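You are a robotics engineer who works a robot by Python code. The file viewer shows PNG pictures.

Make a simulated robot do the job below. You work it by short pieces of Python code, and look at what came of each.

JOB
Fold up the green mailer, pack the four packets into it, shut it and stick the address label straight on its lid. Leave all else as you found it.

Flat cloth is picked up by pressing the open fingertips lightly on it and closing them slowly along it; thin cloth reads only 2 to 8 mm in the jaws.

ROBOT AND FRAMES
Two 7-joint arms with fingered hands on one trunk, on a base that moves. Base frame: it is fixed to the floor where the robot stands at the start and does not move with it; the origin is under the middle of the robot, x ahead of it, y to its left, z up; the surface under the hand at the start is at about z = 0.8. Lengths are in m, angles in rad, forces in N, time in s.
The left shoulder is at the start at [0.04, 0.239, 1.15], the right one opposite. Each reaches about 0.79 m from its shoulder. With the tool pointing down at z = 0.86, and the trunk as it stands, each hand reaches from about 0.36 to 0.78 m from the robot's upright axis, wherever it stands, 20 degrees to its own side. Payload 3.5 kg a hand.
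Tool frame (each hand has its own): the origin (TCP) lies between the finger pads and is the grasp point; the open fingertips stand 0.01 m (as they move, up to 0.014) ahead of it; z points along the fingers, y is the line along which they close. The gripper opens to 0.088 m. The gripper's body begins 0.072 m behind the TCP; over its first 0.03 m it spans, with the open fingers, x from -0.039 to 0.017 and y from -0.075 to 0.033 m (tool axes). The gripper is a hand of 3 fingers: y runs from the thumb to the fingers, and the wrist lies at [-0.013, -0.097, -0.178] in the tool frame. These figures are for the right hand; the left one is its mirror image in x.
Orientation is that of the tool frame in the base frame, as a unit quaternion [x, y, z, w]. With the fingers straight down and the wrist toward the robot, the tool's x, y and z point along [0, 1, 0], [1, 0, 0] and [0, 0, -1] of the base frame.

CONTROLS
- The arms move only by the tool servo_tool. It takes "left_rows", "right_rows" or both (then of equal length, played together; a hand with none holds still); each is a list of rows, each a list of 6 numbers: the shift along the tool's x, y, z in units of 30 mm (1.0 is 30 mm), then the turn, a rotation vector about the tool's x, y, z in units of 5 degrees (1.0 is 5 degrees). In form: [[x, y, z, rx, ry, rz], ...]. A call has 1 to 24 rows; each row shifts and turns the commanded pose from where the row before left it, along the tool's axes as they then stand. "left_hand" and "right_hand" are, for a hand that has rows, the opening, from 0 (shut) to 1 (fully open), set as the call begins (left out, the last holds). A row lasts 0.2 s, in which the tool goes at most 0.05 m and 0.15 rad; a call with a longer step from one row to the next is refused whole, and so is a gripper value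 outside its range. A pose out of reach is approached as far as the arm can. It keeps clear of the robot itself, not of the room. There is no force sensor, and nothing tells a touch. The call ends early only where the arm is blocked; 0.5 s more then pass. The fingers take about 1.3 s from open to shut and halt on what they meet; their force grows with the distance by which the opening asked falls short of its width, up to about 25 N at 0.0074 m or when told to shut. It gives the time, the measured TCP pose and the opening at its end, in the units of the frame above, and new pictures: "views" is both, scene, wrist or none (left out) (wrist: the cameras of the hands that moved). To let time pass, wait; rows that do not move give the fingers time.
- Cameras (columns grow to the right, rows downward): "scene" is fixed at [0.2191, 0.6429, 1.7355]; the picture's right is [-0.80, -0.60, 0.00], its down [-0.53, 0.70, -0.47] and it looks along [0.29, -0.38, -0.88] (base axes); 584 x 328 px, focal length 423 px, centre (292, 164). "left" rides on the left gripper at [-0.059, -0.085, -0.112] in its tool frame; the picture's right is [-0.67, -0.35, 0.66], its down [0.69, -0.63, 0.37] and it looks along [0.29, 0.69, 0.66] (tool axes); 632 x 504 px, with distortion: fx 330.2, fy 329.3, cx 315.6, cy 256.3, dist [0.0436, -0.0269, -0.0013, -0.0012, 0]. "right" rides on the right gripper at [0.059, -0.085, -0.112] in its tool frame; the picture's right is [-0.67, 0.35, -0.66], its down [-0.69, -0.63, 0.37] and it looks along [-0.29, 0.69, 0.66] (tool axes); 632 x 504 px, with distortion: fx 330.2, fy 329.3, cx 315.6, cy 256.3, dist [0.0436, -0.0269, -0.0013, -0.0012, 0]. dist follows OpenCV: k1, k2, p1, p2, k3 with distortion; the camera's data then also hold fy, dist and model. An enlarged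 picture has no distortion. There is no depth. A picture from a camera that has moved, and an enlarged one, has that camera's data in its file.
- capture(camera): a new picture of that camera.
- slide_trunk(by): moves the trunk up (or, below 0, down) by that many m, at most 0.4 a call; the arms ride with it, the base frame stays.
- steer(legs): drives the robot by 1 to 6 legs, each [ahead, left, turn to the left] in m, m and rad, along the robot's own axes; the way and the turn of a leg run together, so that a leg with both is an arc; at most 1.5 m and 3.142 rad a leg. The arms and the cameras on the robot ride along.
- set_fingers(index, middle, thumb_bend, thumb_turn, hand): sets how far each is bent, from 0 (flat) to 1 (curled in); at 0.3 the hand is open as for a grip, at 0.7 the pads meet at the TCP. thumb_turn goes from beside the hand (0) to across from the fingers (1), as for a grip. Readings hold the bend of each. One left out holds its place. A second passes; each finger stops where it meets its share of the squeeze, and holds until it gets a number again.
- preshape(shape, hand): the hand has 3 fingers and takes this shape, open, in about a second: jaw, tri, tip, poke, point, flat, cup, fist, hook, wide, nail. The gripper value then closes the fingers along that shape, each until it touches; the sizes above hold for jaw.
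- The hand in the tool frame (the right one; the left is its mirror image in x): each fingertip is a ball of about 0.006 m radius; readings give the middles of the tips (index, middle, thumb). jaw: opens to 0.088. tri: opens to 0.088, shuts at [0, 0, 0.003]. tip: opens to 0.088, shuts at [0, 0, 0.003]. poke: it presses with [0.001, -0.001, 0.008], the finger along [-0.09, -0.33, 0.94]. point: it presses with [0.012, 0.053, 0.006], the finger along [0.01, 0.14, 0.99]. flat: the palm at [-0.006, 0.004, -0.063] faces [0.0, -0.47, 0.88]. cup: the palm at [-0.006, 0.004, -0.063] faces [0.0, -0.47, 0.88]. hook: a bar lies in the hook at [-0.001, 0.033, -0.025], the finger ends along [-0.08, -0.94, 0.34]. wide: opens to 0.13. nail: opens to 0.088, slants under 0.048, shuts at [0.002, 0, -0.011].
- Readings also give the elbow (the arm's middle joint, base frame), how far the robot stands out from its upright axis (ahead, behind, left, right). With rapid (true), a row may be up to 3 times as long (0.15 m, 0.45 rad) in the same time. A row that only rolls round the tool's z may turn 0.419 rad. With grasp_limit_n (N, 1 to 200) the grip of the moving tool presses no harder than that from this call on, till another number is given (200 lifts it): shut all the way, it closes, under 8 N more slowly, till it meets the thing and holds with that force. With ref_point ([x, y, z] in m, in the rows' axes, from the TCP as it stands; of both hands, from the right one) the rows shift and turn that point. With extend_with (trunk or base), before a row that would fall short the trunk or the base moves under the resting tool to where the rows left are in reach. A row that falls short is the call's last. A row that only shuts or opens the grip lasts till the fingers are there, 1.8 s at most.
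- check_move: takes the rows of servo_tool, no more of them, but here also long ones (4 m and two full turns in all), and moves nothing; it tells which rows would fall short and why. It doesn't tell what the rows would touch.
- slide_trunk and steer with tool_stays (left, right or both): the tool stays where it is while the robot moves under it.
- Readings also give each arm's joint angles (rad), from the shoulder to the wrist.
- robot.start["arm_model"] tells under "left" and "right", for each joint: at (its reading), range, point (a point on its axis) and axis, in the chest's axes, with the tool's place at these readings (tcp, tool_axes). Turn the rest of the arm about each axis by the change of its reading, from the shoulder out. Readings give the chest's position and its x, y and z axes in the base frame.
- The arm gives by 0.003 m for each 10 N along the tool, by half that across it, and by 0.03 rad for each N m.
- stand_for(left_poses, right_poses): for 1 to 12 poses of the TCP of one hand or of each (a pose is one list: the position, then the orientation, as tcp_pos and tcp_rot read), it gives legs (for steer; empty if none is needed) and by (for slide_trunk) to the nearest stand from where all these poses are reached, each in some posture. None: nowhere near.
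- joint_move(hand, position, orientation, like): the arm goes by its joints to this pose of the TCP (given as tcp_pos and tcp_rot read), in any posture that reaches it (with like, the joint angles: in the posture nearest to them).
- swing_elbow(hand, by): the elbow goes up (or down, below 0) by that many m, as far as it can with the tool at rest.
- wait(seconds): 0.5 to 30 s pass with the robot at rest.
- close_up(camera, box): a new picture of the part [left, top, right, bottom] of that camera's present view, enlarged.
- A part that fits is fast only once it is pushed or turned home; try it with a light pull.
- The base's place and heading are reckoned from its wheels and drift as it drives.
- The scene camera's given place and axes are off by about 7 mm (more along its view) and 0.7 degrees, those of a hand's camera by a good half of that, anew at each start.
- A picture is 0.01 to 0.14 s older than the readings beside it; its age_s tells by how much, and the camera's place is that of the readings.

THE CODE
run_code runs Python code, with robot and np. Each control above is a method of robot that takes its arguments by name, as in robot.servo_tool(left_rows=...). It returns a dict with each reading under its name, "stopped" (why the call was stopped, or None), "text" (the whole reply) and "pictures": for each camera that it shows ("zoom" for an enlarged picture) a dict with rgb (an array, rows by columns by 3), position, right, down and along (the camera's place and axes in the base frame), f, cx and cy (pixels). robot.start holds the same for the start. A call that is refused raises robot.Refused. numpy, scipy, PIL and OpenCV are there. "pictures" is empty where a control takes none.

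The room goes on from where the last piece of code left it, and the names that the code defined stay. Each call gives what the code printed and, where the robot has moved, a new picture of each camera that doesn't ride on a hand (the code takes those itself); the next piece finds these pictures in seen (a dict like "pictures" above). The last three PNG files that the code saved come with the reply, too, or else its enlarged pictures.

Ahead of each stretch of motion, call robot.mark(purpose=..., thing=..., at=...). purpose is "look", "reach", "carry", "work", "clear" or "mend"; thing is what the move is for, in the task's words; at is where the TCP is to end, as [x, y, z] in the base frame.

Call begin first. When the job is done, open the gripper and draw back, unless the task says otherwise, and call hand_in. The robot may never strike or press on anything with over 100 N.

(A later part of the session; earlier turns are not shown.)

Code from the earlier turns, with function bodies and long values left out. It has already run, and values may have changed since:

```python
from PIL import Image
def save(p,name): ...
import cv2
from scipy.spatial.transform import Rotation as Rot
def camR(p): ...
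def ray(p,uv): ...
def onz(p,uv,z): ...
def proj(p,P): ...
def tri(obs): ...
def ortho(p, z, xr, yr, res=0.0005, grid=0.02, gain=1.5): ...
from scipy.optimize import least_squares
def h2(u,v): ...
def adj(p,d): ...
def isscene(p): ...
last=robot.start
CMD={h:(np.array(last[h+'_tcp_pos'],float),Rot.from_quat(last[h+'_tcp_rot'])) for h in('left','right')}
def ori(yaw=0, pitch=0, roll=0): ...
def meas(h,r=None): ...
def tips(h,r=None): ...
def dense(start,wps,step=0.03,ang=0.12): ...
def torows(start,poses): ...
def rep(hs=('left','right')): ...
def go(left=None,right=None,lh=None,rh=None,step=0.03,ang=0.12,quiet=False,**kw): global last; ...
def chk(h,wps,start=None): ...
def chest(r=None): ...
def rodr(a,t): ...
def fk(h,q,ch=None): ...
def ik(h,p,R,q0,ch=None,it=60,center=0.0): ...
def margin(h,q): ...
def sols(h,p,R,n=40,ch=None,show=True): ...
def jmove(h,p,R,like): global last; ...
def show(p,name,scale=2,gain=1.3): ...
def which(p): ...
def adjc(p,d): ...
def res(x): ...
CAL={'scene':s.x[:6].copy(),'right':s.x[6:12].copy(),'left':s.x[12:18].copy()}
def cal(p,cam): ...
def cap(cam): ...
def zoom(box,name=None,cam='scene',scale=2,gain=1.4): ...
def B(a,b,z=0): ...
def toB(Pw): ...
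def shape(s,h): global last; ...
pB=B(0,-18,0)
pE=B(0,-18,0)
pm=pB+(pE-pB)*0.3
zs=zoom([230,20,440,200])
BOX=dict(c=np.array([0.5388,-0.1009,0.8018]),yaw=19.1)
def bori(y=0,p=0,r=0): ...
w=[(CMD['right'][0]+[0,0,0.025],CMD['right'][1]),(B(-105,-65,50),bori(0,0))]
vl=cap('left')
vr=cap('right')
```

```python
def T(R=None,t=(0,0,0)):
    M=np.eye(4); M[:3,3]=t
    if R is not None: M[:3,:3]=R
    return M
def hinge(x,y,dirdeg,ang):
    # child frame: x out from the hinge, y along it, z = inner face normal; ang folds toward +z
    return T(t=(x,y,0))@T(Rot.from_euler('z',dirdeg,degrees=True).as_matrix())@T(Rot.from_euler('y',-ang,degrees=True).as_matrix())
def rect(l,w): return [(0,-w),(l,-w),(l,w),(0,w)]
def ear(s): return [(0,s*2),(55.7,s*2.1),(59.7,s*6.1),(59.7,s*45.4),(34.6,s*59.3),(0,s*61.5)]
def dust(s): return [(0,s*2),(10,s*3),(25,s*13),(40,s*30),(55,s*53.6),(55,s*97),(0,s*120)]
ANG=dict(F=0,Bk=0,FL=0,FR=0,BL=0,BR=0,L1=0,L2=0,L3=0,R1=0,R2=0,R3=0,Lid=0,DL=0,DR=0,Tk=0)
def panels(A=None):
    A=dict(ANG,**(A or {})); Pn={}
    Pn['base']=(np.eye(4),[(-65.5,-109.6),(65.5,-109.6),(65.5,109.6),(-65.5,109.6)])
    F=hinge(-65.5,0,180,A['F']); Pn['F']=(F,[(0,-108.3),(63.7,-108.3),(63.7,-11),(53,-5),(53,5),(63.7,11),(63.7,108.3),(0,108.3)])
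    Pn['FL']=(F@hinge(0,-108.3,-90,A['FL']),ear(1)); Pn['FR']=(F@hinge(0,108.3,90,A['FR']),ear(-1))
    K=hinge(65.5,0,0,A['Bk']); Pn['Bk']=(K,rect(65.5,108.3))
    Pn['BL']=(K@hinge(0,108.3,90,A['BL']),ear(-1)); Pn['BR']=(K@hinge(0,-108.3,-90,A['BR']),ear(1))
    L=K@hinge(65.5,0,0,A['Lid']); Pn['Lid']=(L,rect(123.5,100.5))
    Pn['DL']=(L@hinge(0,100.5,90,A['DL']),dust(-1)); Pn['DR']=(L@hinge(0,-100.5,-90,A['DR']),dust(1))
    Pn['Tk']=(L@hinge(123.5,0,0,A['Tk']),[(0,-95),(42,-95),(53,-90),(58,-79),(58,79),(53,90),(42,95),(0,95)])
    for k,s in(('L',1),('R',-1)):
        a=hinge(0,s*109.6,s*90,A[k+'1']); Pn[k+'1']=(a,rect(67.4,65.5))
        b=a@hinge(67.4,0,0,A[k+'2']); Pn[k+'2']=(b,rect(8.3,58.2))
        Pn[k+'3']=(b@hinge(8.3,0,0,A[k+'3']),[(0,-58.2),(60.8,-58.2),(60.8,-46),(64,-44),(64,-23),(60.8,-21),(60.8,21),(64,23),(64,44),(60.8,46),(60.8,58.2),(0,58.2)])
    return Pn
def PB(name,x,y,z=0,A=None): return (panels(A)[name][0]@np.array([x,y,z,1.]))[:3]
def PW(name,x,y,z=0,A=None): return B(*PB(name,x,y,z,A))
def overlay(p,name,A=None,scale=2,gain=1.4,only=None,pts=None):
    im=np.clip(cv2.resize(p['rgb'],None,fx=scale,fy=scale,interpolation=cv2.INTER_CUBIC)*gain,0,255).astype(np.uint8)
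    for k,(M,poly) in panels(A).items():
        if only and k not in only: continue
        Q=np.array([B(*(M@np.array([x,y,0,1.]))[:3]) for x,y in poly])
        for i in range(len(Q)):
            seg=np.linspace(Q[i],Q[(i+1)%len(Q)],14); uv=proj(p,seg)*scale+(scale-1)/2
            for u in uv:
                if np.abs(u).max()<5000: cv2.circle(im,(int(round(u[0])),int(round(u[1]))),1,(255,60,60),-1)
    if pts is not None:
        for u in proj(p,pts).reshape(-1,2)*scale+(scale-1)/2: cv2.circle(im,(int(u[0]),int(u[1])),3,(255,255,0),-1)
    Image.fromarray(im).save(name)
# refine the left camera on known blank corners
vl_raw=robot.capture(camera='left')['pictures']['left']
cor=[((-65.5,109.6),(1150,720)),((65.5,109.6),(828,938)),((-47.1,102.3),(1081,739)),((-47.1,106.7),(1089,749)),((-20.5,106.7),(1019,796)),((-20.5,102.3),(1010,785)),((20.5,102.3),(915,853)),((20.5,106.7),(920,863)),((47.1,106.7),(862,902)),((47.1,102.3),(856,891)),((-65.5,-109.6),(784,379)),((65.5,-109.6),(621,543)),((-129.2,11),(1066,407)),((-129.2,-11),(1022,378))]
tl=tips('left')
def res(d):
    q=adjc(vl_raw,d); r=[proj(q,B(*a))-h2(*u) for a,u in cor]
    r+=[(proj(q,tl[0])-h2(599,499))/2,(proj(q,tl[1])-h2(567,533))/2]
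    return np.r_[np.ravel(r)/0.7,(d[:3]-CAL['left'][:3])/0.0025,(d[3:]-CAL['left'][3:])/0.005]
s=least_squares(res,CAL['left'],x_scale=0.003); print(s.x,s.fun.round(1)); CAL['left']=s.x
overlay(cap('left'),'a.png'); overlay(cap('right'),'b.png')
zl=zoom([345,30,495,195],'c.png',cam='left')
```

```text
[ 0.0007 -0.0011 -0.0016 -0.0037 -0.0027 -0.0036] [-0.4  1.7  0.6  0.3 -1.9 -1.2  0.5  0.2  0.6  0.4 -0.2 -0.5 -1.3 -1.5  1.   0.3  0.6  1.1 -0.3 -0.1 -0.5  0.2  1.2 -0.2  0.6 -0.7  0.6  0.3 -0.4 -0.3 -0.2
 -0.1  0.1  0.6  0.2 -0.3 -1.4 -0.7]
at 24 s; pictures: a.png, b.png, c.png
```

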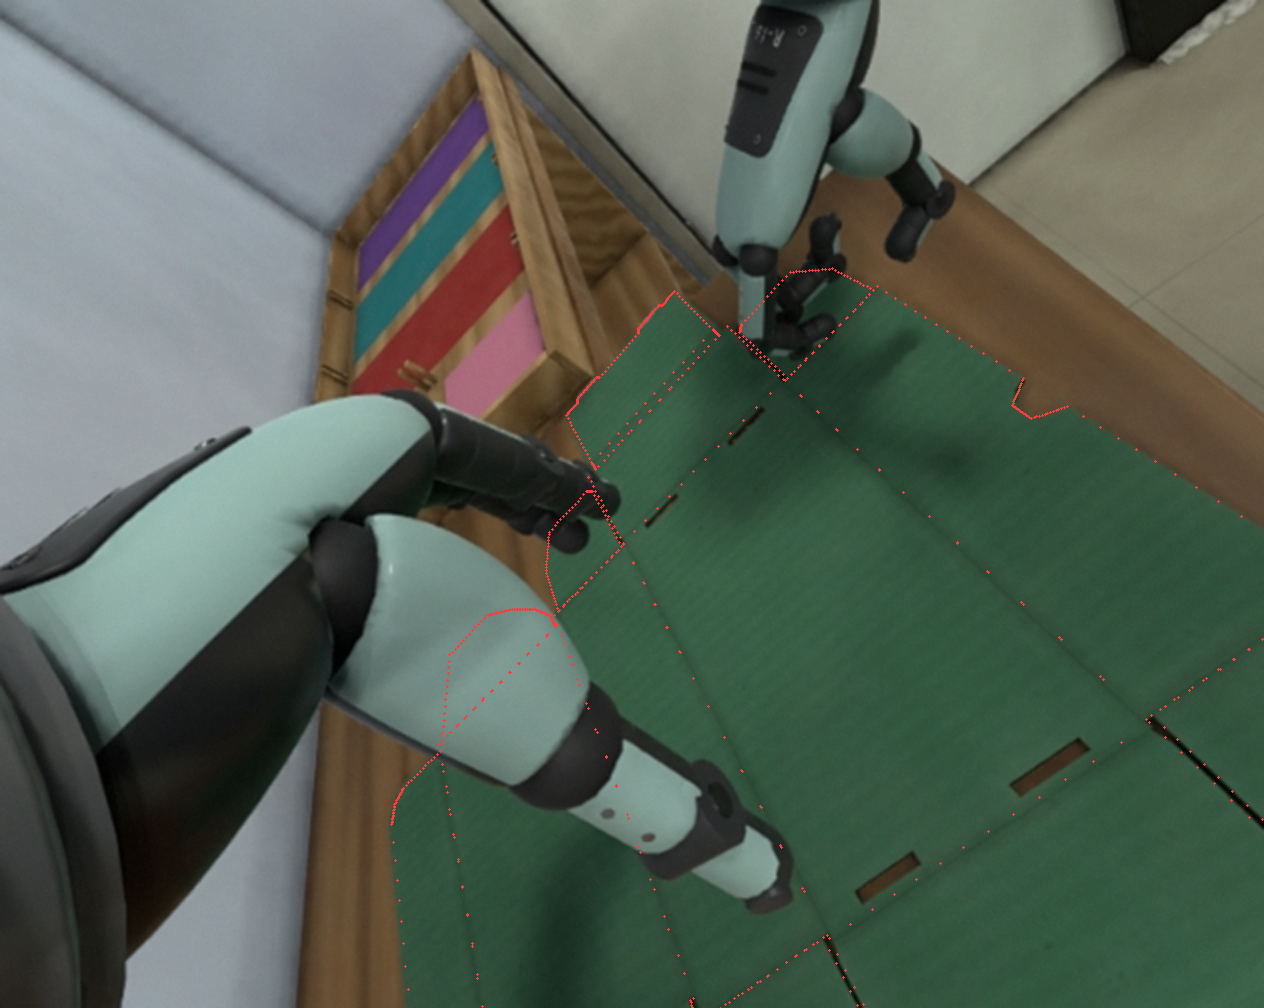

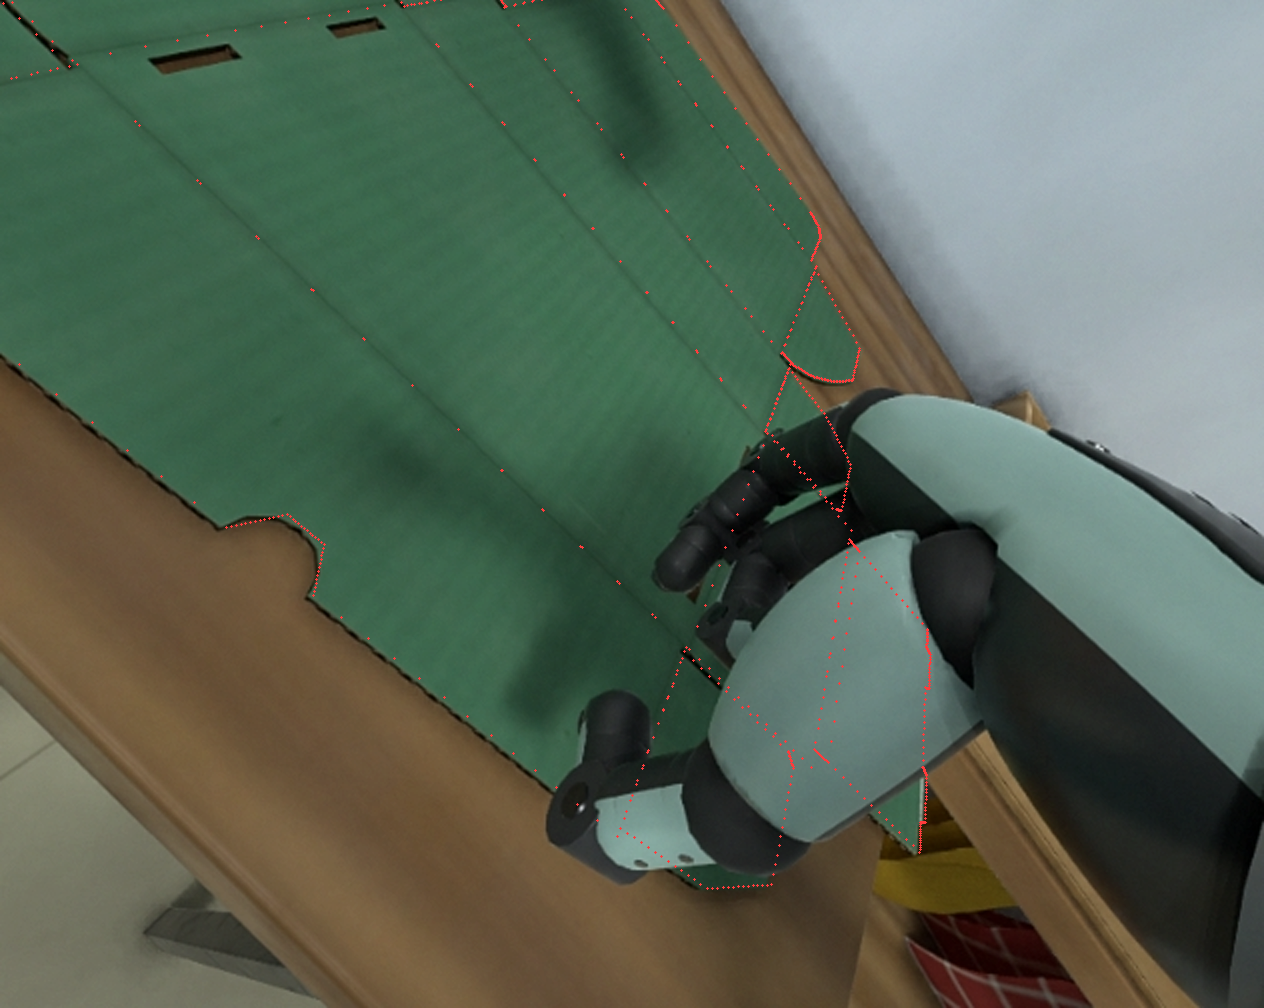

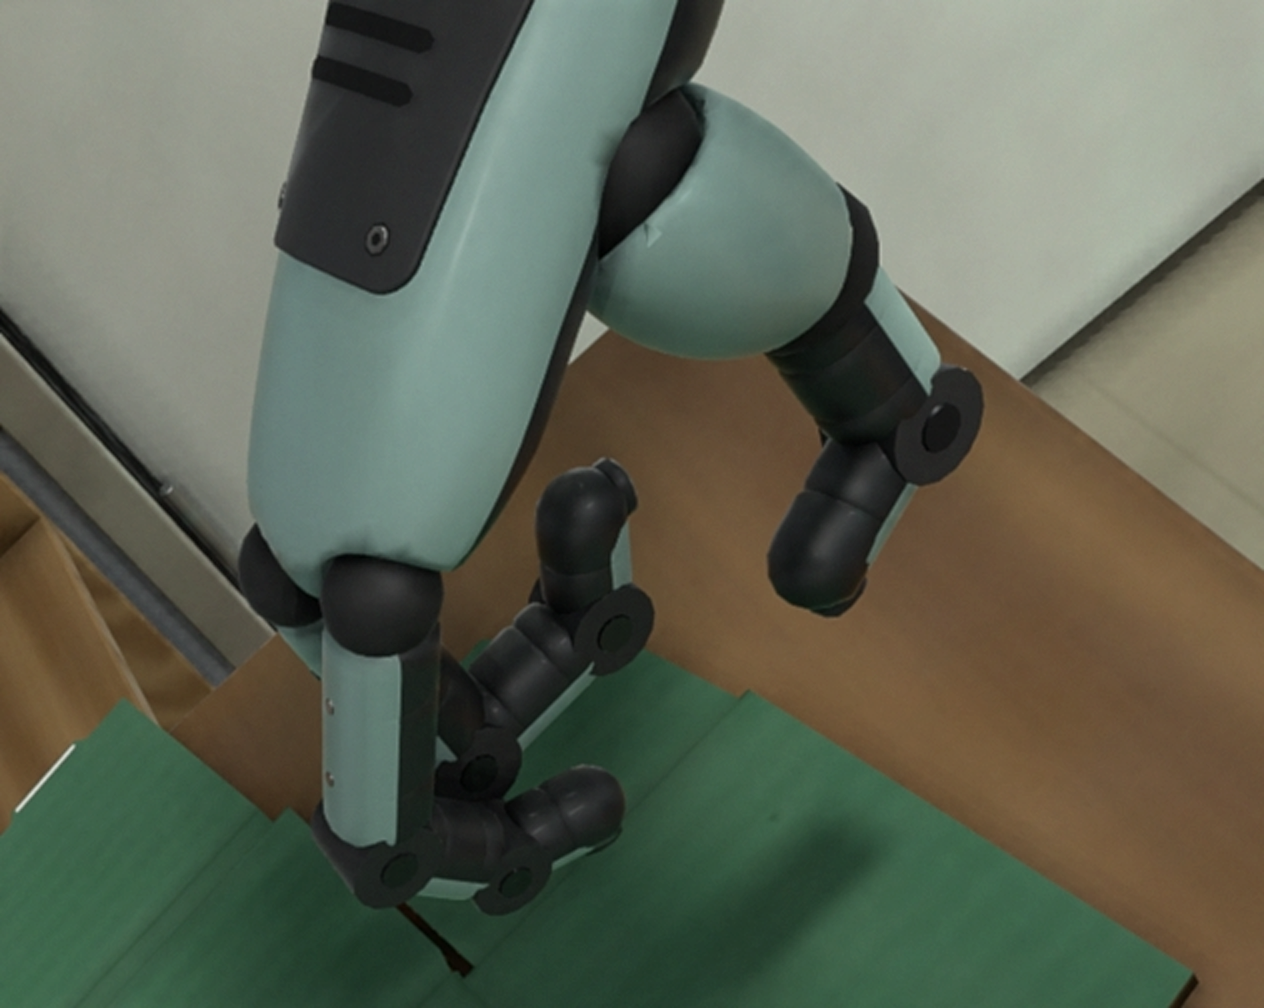

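```python
go(left=[(B(0,60,16),bori(-90),0.03),(B(0,60,7.5),bori(-90),0.005)],lh=0.25)
print(toB(tips('left')),last['left_fingertips'])
vl=cap('left'); overlay(vl,'a.png',pts=tips('right'))
u=proj(vl,tips('right')[2]); print(u)
zl=zoom([u[0]-75,u[1]-70,u[0]+45,u[1]+30],'b.png',cam='left',gain=2)
```

```text
left tcp [ 0.5177 -0.0443  0.8139] err mm [-1.5 -0.1  4.6] ang [-0.1 -0.1  0. ] w 0.0219 bend [0.6, 0.6, 0.6, 1.0]
[[-6.2088 44.0797  8.8297]
 [ 7.4914 44.4824  8.6513]
 [-1.2189 78.684  10.1582]] [[-0.0048, 0.0163, 0.0033], [0.0089, 0.0159, 0.0035], [0.0002, -0.0183, 0.0019]]
[359.0701 -42.2384]
Traceback (most recent call last):
  File "code25", line 6, in <module>
    zl=zoom([u[0]-75,u[1]-70,u[0]+45,u[1]+30],'b.png',cam='left',gain=2)
  File "code17", line 5, in zoom
    p=cal(robot.close_up(camera=cam,box=[int(v) for v in box])['pictures']['zoom'],cam)
          ~~~~~~~~~~~~~~^^^^^^^^^^^^^^^^^^^^^^^^^^^^^^^^^^^^^^
Refused: -112 is not a number from 0 to 504
at 26 s; pictures: scene, a.png
```

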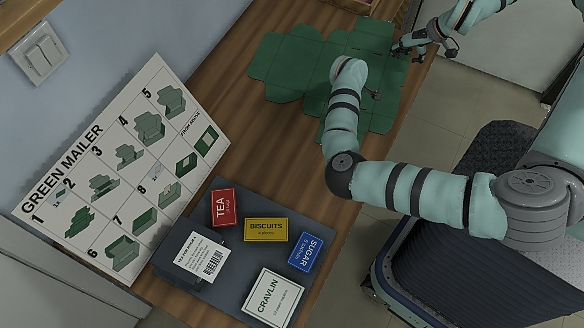

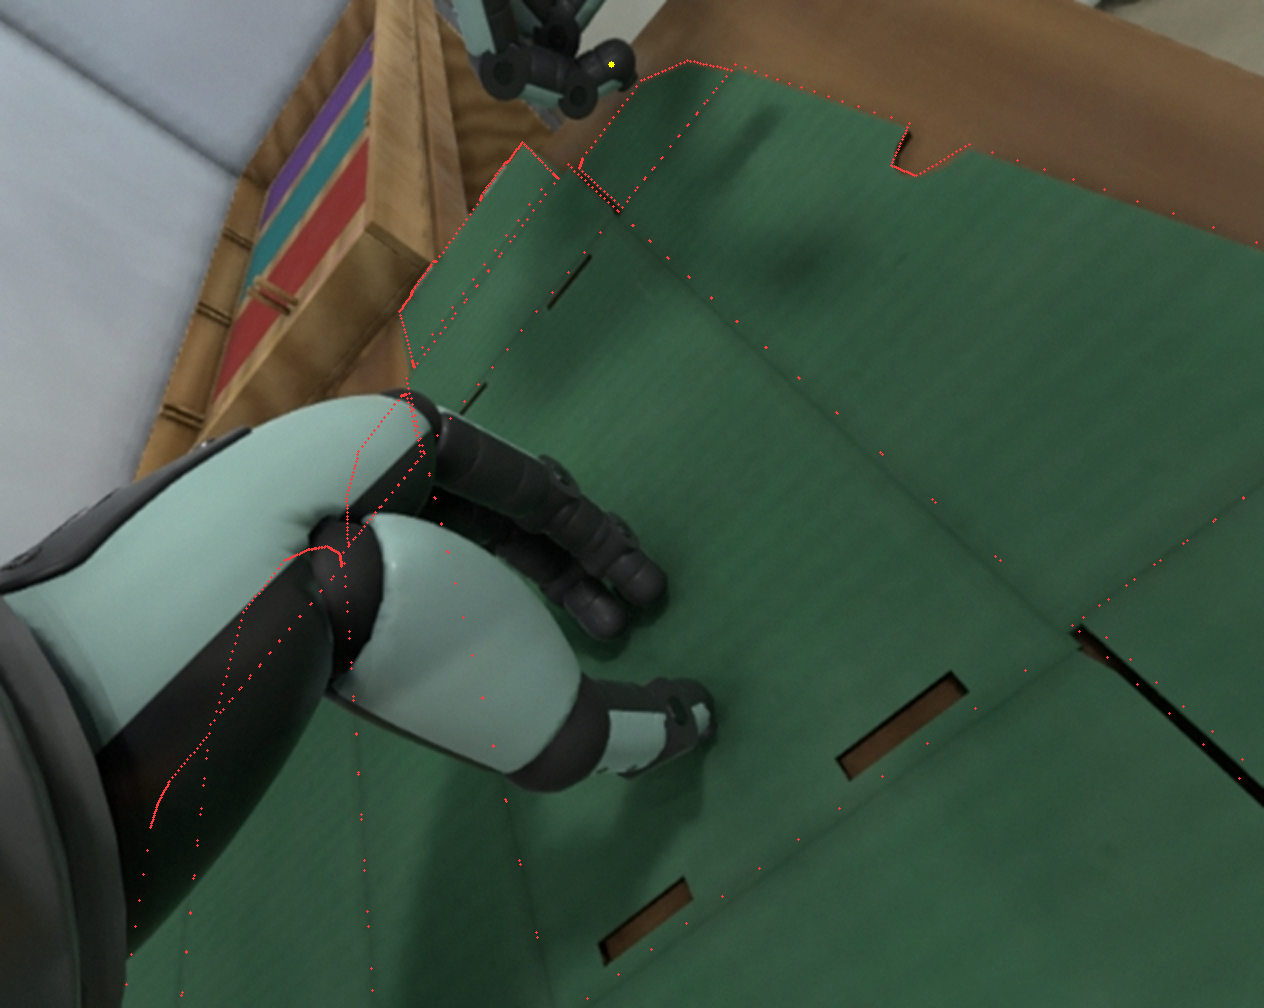

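```python
def ontool(p,uv,h,x,r=None):
    t,R=meas(h,r); o=R.inv().apply(p['position']-t); d=R.inv().apply(ray(p,uv)[0]); return (o+d*(x-o[0])/d[0])*1000
for n,u,x in [('th IP',(940,425),0.011),('th tip',(817,560),0.001),('th nail end',(828,615),0.001),('th nail root',(863,580),0.001),('th MCP',(850,260),0.008),('idx PIP',(398,873),0.010),('idx DIP',(515,882),0.009),('idx tip',(585,805),0.001),('idx MCP',(385,600),0.003),('mid tip',(578,510),-0.007),('mid nail end',(605,460),-0.007),('mid nail root',(632,510),-0.007),('mid DIP',(614,632),0.0),('mid PIP',(480,772),-0.001)]:
    print(n,ontool(zl,h2(*u),'right',x).round(1))
def zoomat(Pw,half,name,cam='scene',gain=1.6,asp=None):
    p=cap(cam); u=proj(p,Pw); H,W=p['rgb'].shape[:2]; hw=half; hh=half*H/W
    cx=np.clip(u[0],hw,W-hw); cy=np.clip(u[1],hh,H-hh)
    return zoom([cx-hw,cy-hh,cx+hw,cy+hh],name,cam,gain=gain)
za=zoomat(tips('right')[2],48,'a.png',gain=2)
zb=zoomat(tips('right')[0],55,'b.png',cam='left',gain=2.2)
zc_=zoomat(tips('left')[2],55,'c.png',cam='left',gain=2.2)
```

```text
th IP [ 11.  -39.4 -20.6]
th tip [  1.  -22.4 -10. ]
th nail end [  1.  -19.9  -1.2]
th nail root [  1.  -26.   -1.1]
th MCP [  8.  -40.4 -47. ]
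idx PIP [ 10.   44.1 -34.2]
idx DIP [  9.   34.1 -16.5]
idx tip [ 1.  19.7 -9.4]
idx MCP [  3.   22.2 -60.5]
mid tip [ -7.   -4.  -39.6]
mid nail end [ -7.  -10.1 -41.9]
mid nail root [ -7.   -9.3 -33. ]
mid DIP [  0.    2.9 -26.8]
mid PIP [ -1.   26.9 -26.1]
at 26 s; pictures: a.png, b.png, c.png
```

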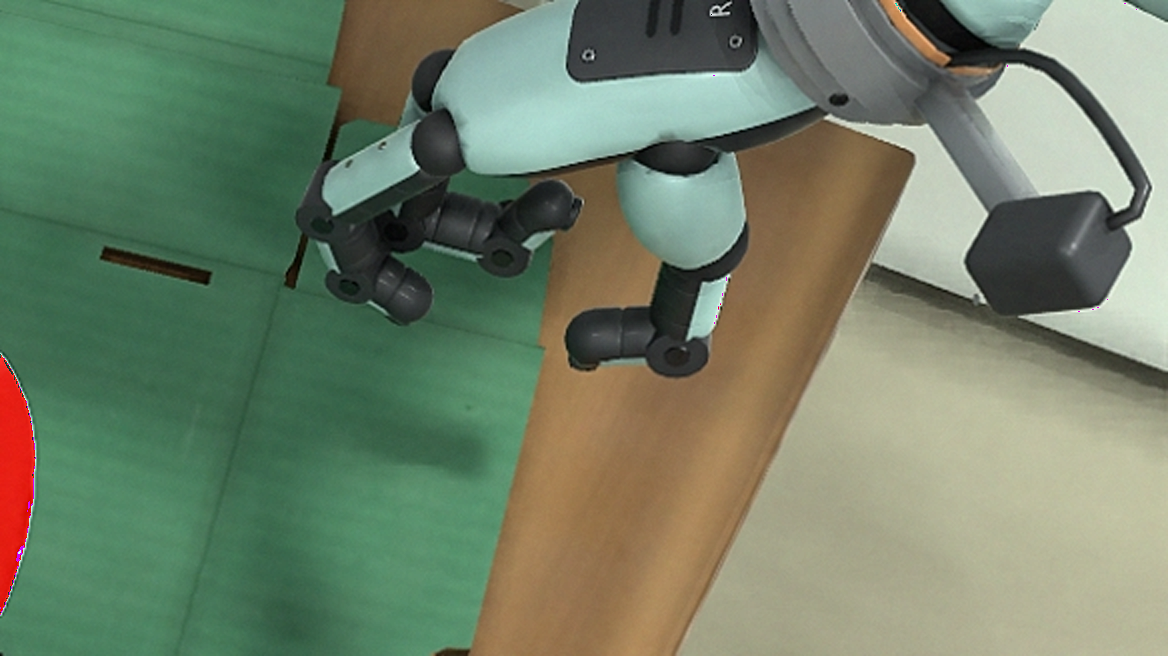

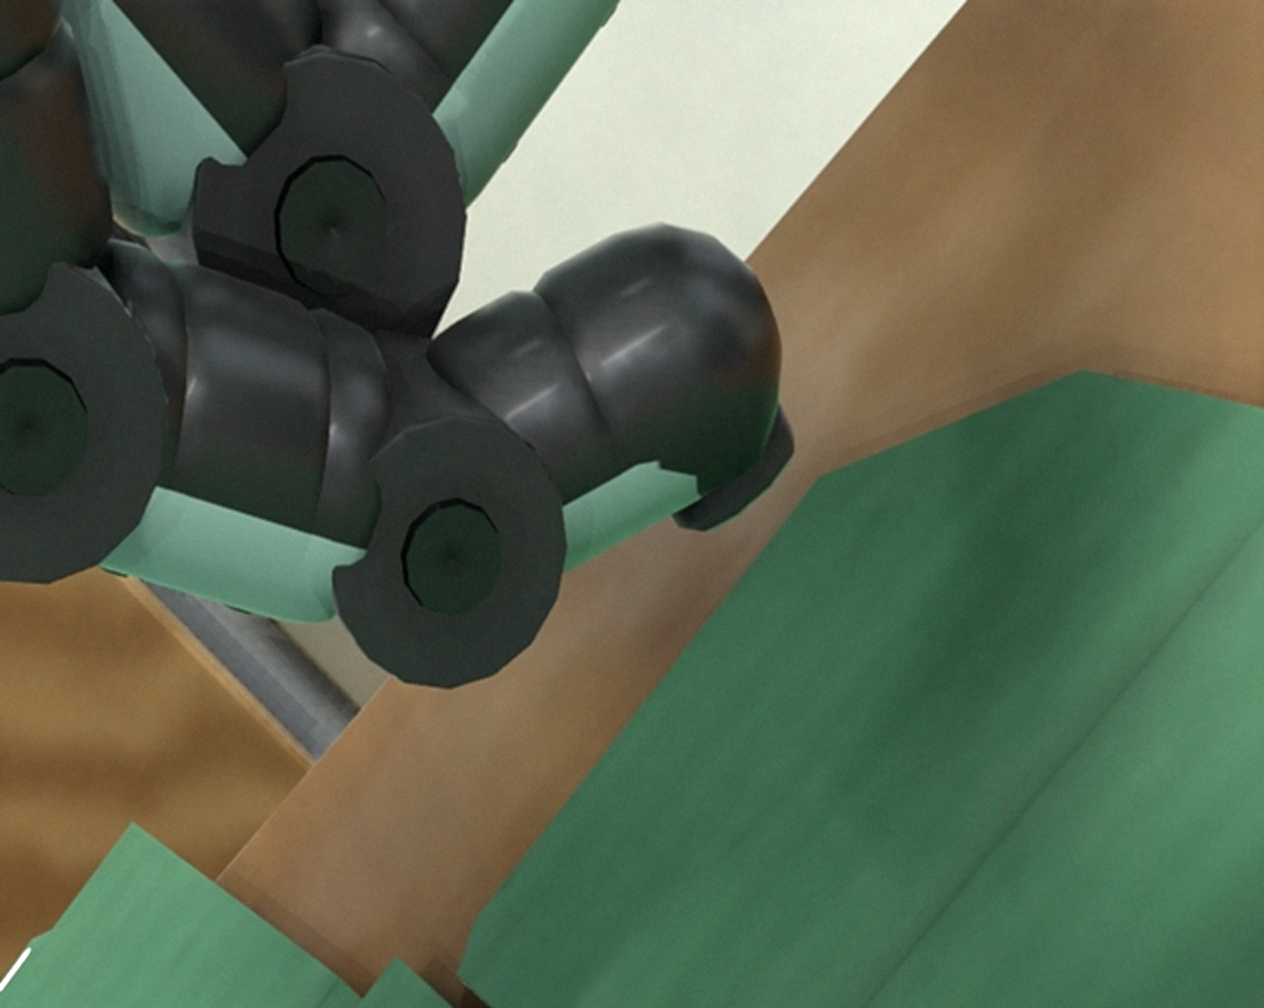

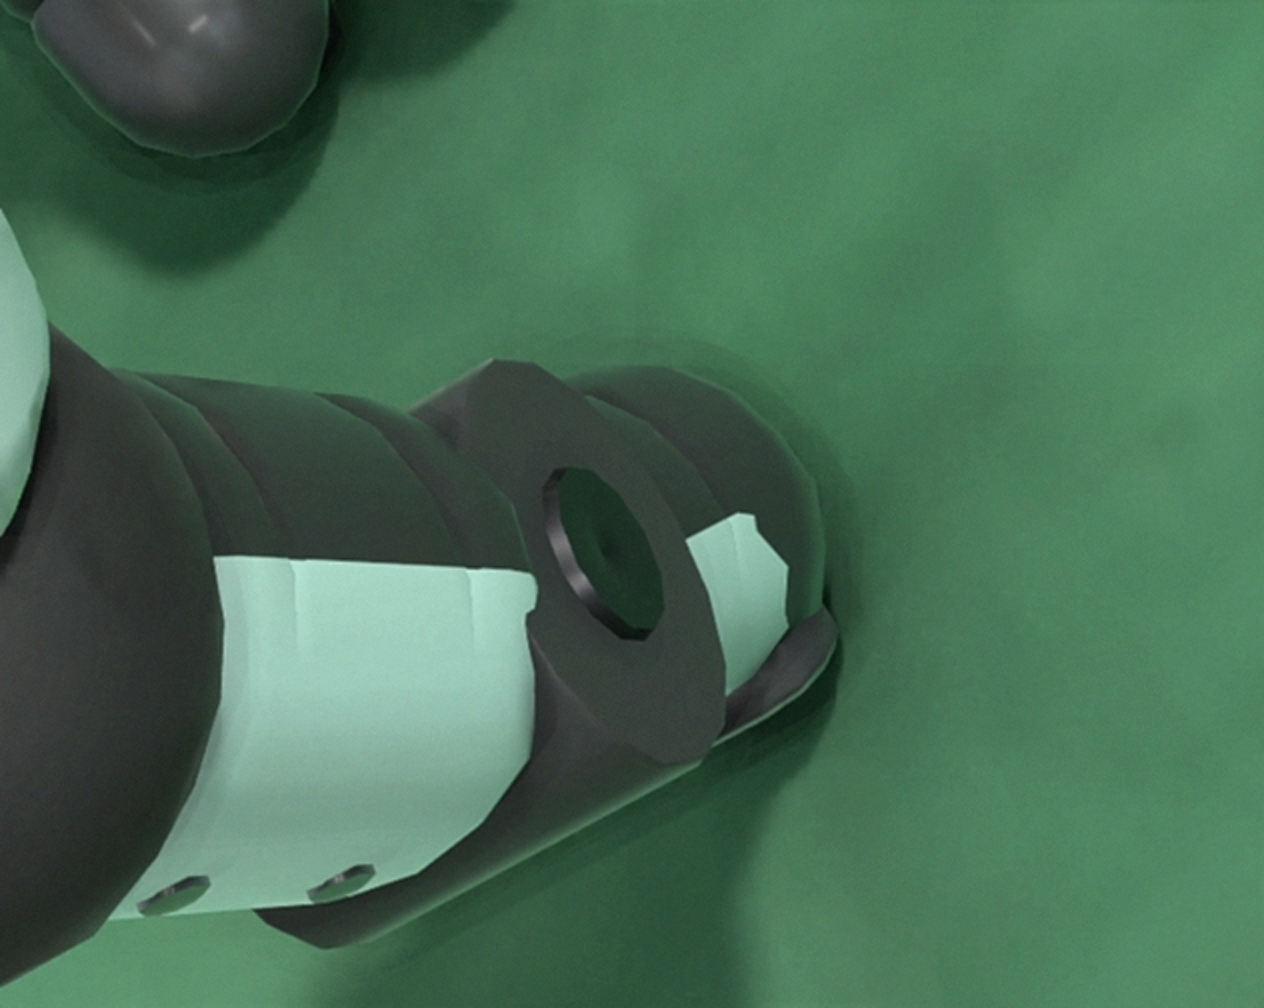

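```python
def fingers(h,**k):
    global last
    last=robot.set_fingers(hand=h,**k); print(last['stopped'],last[h+'_fingertips'],last[h+'_bend'])
robot.mark(purpose='reach',thing='front wall of the green mailer',at=B(-118,-55,-3).tolist())
fingers('right',index=0.92)
go(left=[(B(0,60,9),bori(-90))],right=[(B(-118,-55,8),bori(0,-2),0.02),(B(-118,-55,-1),bori(0,-2),0.005)])
print(toB(tips('right')),last['right_fingertips'])
for z in (-3,-5,-6.5):
    if (meas('right')[0][2]-CMD['right'][0][2])>0.0022: break
    go(right=[(B(-118,-55,z),bori(0,-2))]); print(toB(tips('right'))[2],last['right_fingertips'][2])
za=zoomat(tips('right')[2],50,'a.png',cam='left',gain=2.2)
zb=zoomat(tips('right')[2],48,'b.png',gain=1.8)
```

```text
None [[0.0022, -0.0118, -0.0355], [-0.0074, -0.0032, -0.0387], [0.0011, -0.0222, -0.0103]] [0.92, 0.93, 0.47, 1.0]
left tcp [ 0.518  -0.044   0.8141] err mm [-1.2  0.2  3.3] ang [ 0.  -0.1  0. ] w 0.0209 bend [0.6, 0.6, 0.61, 1.0]
right tcp [ 0.4461 -0.1899  0.8014] err mm [0.8 1.6 0.6] ang [0.1 0.1 0.3] w 0.0117 bend [0.92, 0.93, 0.47, 1.0]
[[-127.2597  -51.6815   35.5009]
 [-118.5052  -61.2446   38.3762]
 [-138.5439  -52.792    10.6847]] [[0.0022, -0.0118, -0.0355], [-0.0074, -0.0032, -0.0387], [0.0011, -0.0222, -0.0103]]
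right tcp [ 0.4444 -0.1913  0.7978] err mm [-0.9  0.2 -1. ] ang [0.1 0.1 0.1] w 0.0117 bend [0.92, 0.93, 0.47, 1.0]
[-140.6054  -53.4972    7.0849] [0.0011, -0.0222, -0.0103]
right tcp [ 0.4456 -0.191   0.7971] err mm [0.3 0.5 0.3] ang [0.1 0.1 0.1] w 0.0117 bend [0.92, 0.93, 0.47, 1.0]
[-139.3733  -53.6064    6.3849] [0.0011, -0.0222, -0.0103]
right tcp [ 0.4465 -0.1908  0.795 ] err mm [ 1.2  0.7 -0.3] ang [0.1 0.1 0.1] w 0.0117 bend [0.92, 0.93, 0.47, 1.0]
[-138.4574  -53.7119    4.2849] [0.0011, -0.0222, -0.0103]
at 31 s; pictures: scene, a.png, b.png
```

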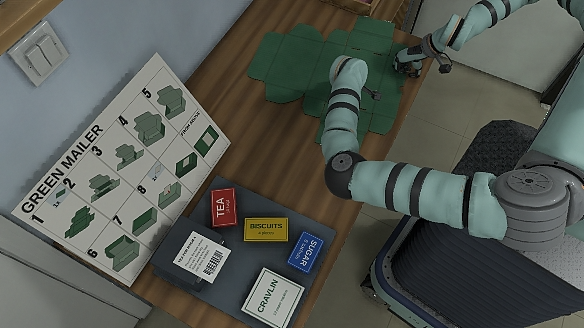

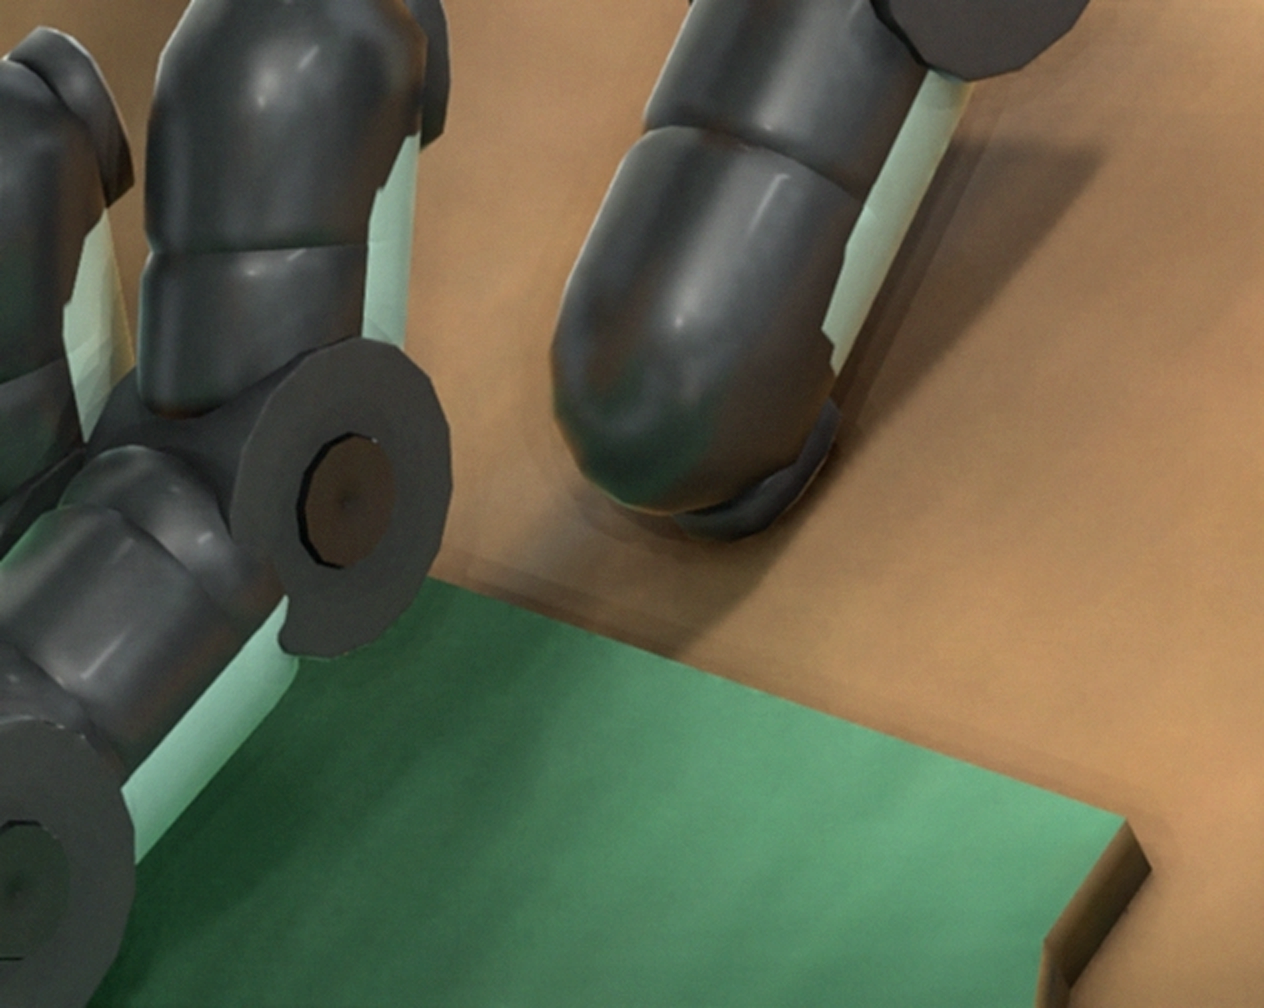

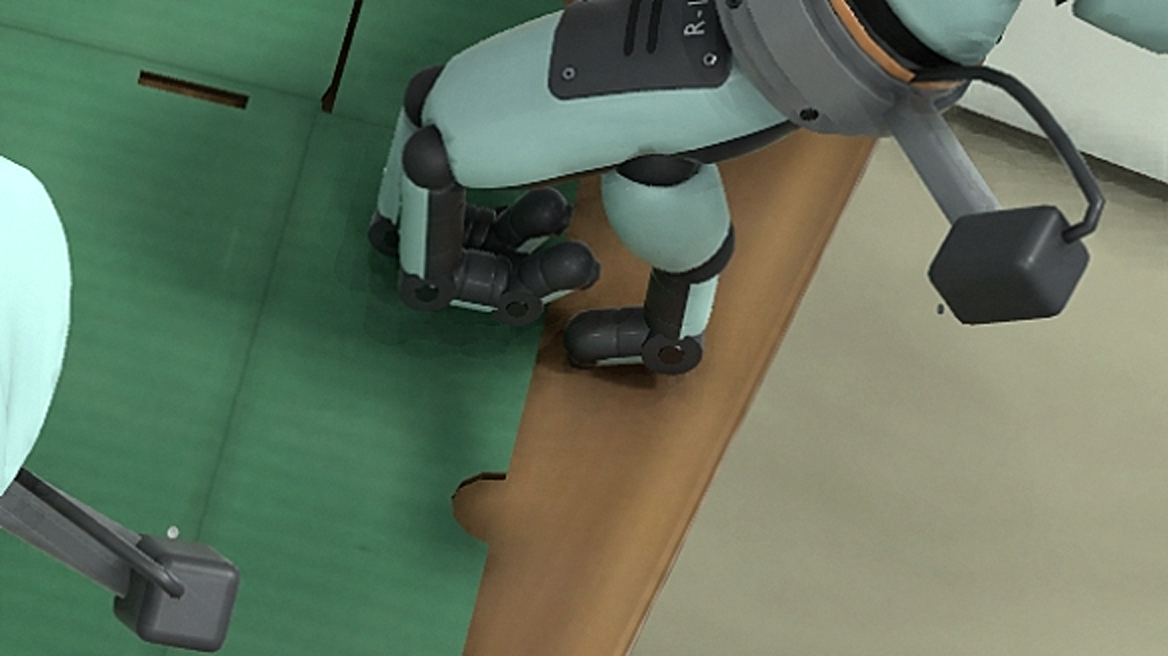

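```python
for z in (-8,-9.5,-11):
    go(right=[(B(-118,-55,z),bori(0,-2))]); print(toB(tips('right'))[2],last['right_fingertips'][2])
    if (meas('right')[0][2]-CMD['right'][0][2])>0.0016: break
zN=z
za=zoomat(tips('right')[2],50,'a.png',cam='left',gain=2.2)
```

```text
right tcp [ 0.4444 -0.191   0.7941] err mm [-0.9  0.5  0.3] ang [0.1 0.1 0.1] w 0.0117 bend [0.92, 0.93, 0.47, 1.0]
[-139.6586  -52.9144    4.7561] [0.0014, -0.0214, -0.0117]
right tcp [ 0.4446 -0.1913  0.7939] err mm [-0.7  0.2  1.6] ang [0.1 0.1 0.1] w 0.0116 bend [0.92, 0.93, 0.47, 1.0]
[-139.5678  -53.2633    4.5561] [0.0014, -0.0214, -0.0117]
at 32 s; pictures: scene, a.png
```

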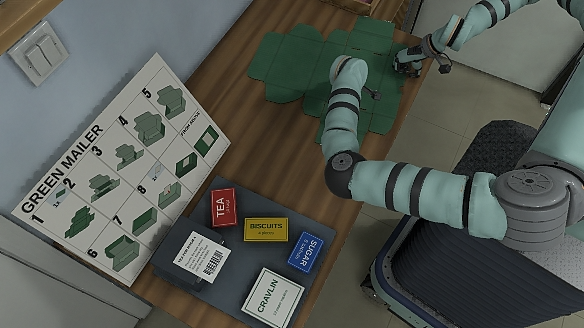

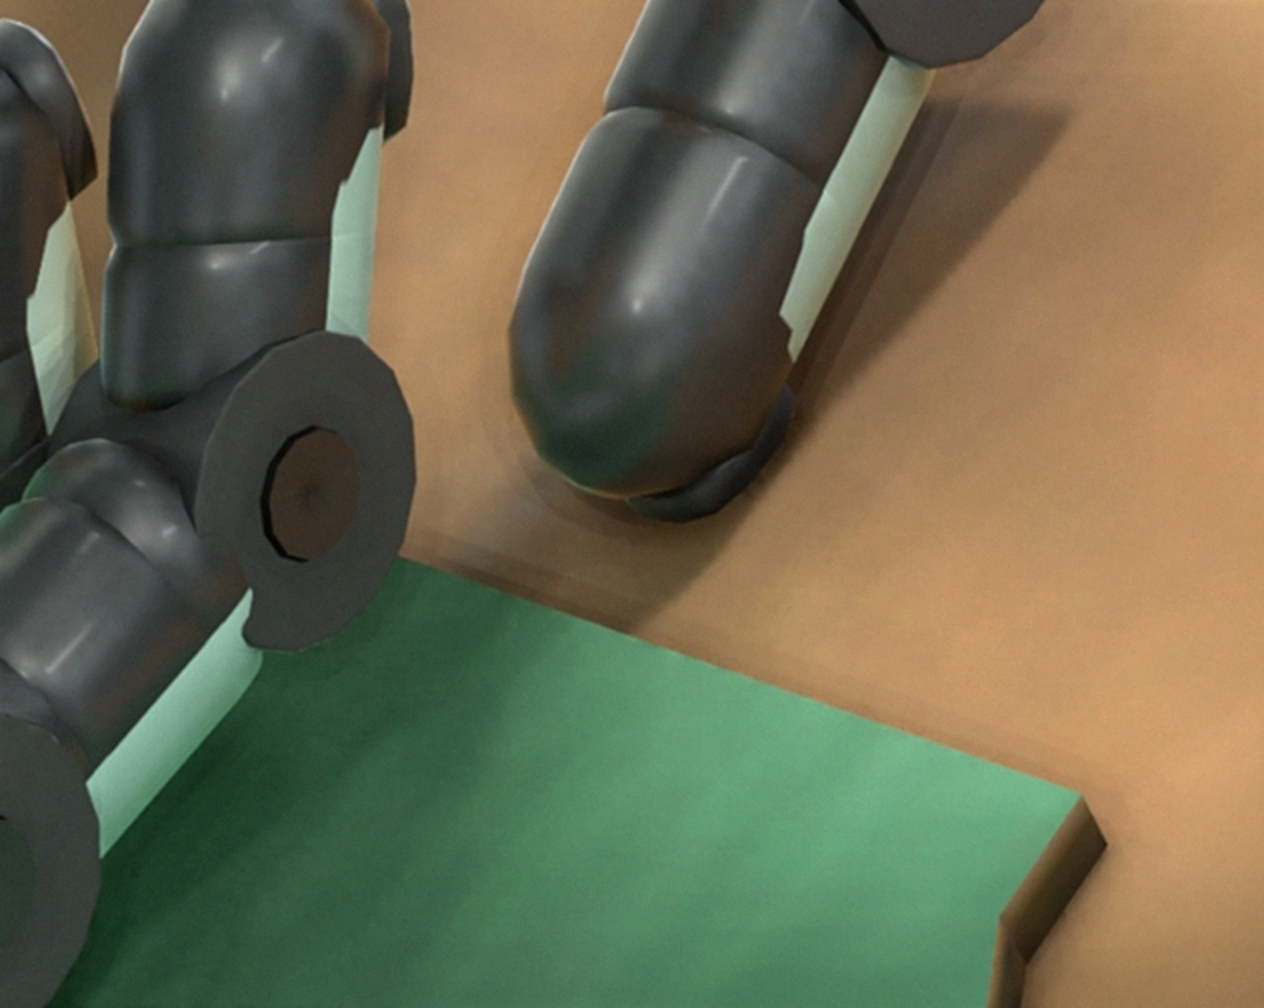

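```python
robot.mark(purpose='work',thing='front wall of the green mailer',at=B(-20,-55,45).tolist())
go(right=[(B(-110,-55,-9.5),bori(0,-2),0.003)]); print(toB(tips('right'))[2],last['right_fingertips'][2])
za=zoomat(tips('right')[2],50,'a.png',cam='left',gain=2.2)
overlay(cap('right'),'b.png')
```

```text
right tcp [ 0.4535 -0.1882  0.7936] err mm [0.6 0.7 1.3] ang [-0.   0.1  0.1] w 0.0118 bend [0.92, 0.93, 0.46, 1.0]
[-131.7263  -52.9355    4.2484] [0.0017, -0.023, -0.0116]
at 33 s; pictures: scene, a.png, b.png
```

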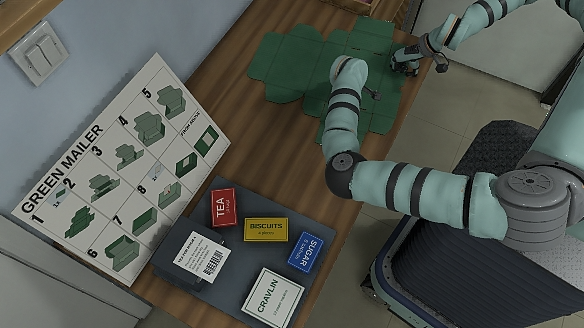

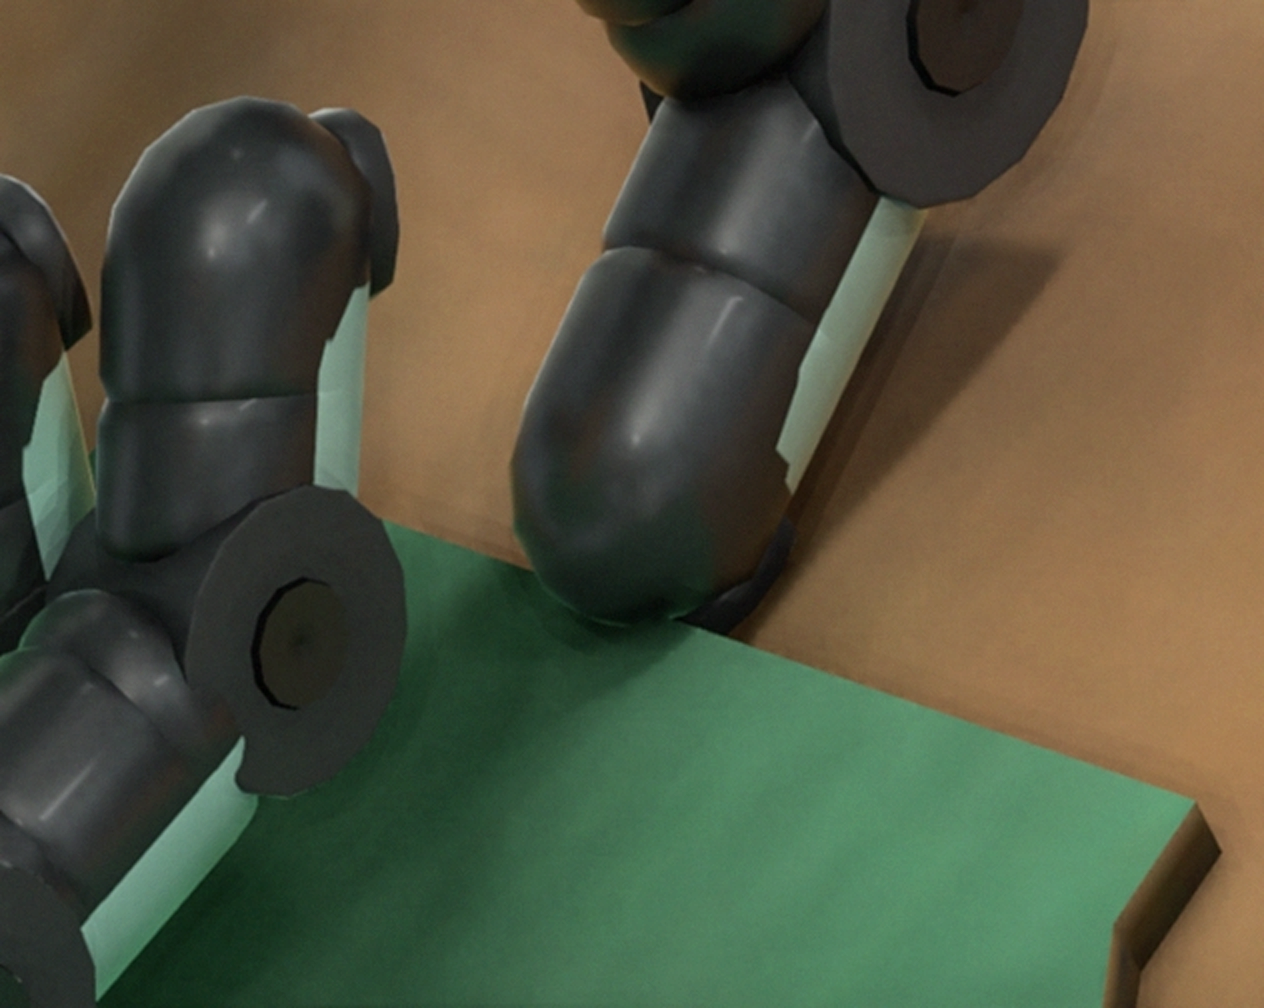

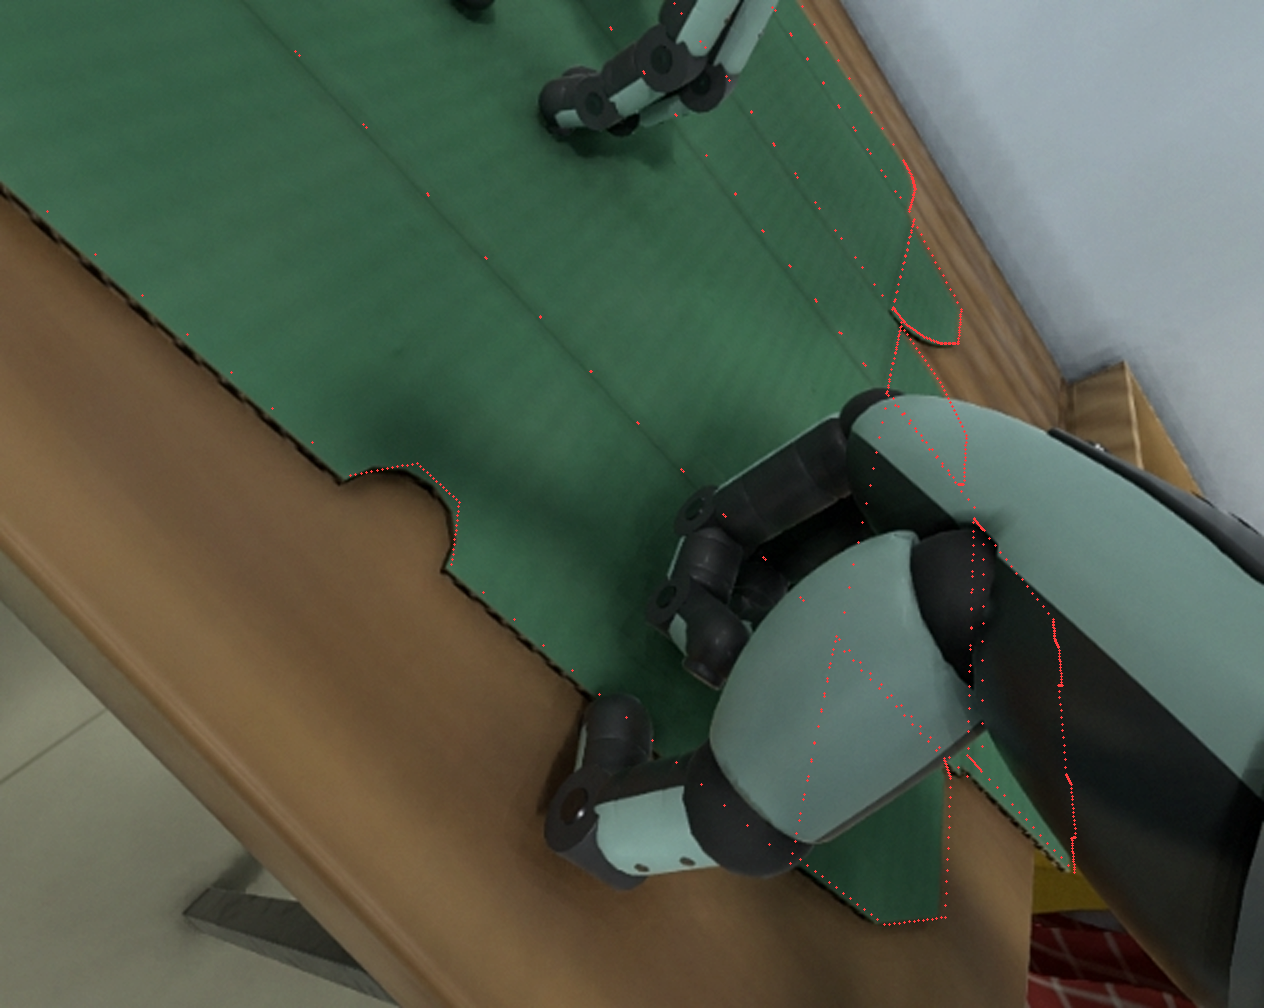

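```python
go(right=[(B(-107.5,-55,-9.5),bori(0,-2),0.003)]); print(toB(tips('right'))[2],last['right_fingertips'][2])
za=zoomat(tips('right')[2],50,'a.png',cam='left',gain=2.2)
go(right=[(B(-107,-55,-4),bori(0,-2),0.003),(B(-105.5,-55,4),bori(0,-2),0.004)]); print(toB(tips('right'))[2],last['right_fingertips'][2])
zb=zoomat(tips('right')[2],60,'b.png',cam='left',gain=2.2)
overlay(cap('right'),'c.png')
```

```text
right tcp [ 0.4531 -0.1883  0.7932] err mm [-2.1 -0.3  0.9] ang [-0.   0.1  0.1] w 0.0118 bend [0.92, 0.93, 0.45, 1.0]
[-131.6004  -54.5985    4.7282] [0.0, -0.0225, -0.0125]
right tcp [ 0.4581 -0.1881  0.8057] err mm [ 1.  -0.7 -0.1] ang [ 0.1 -0.1  0.1] w 0.0117 bend [0.92, 0.93, 0.46, 1.0]
[-126.2203  -55.1513   15.6098] [0.0009, -0.0218, -0.011]
at 35 s; pictures: scene, a.png, b.png, c.png
```

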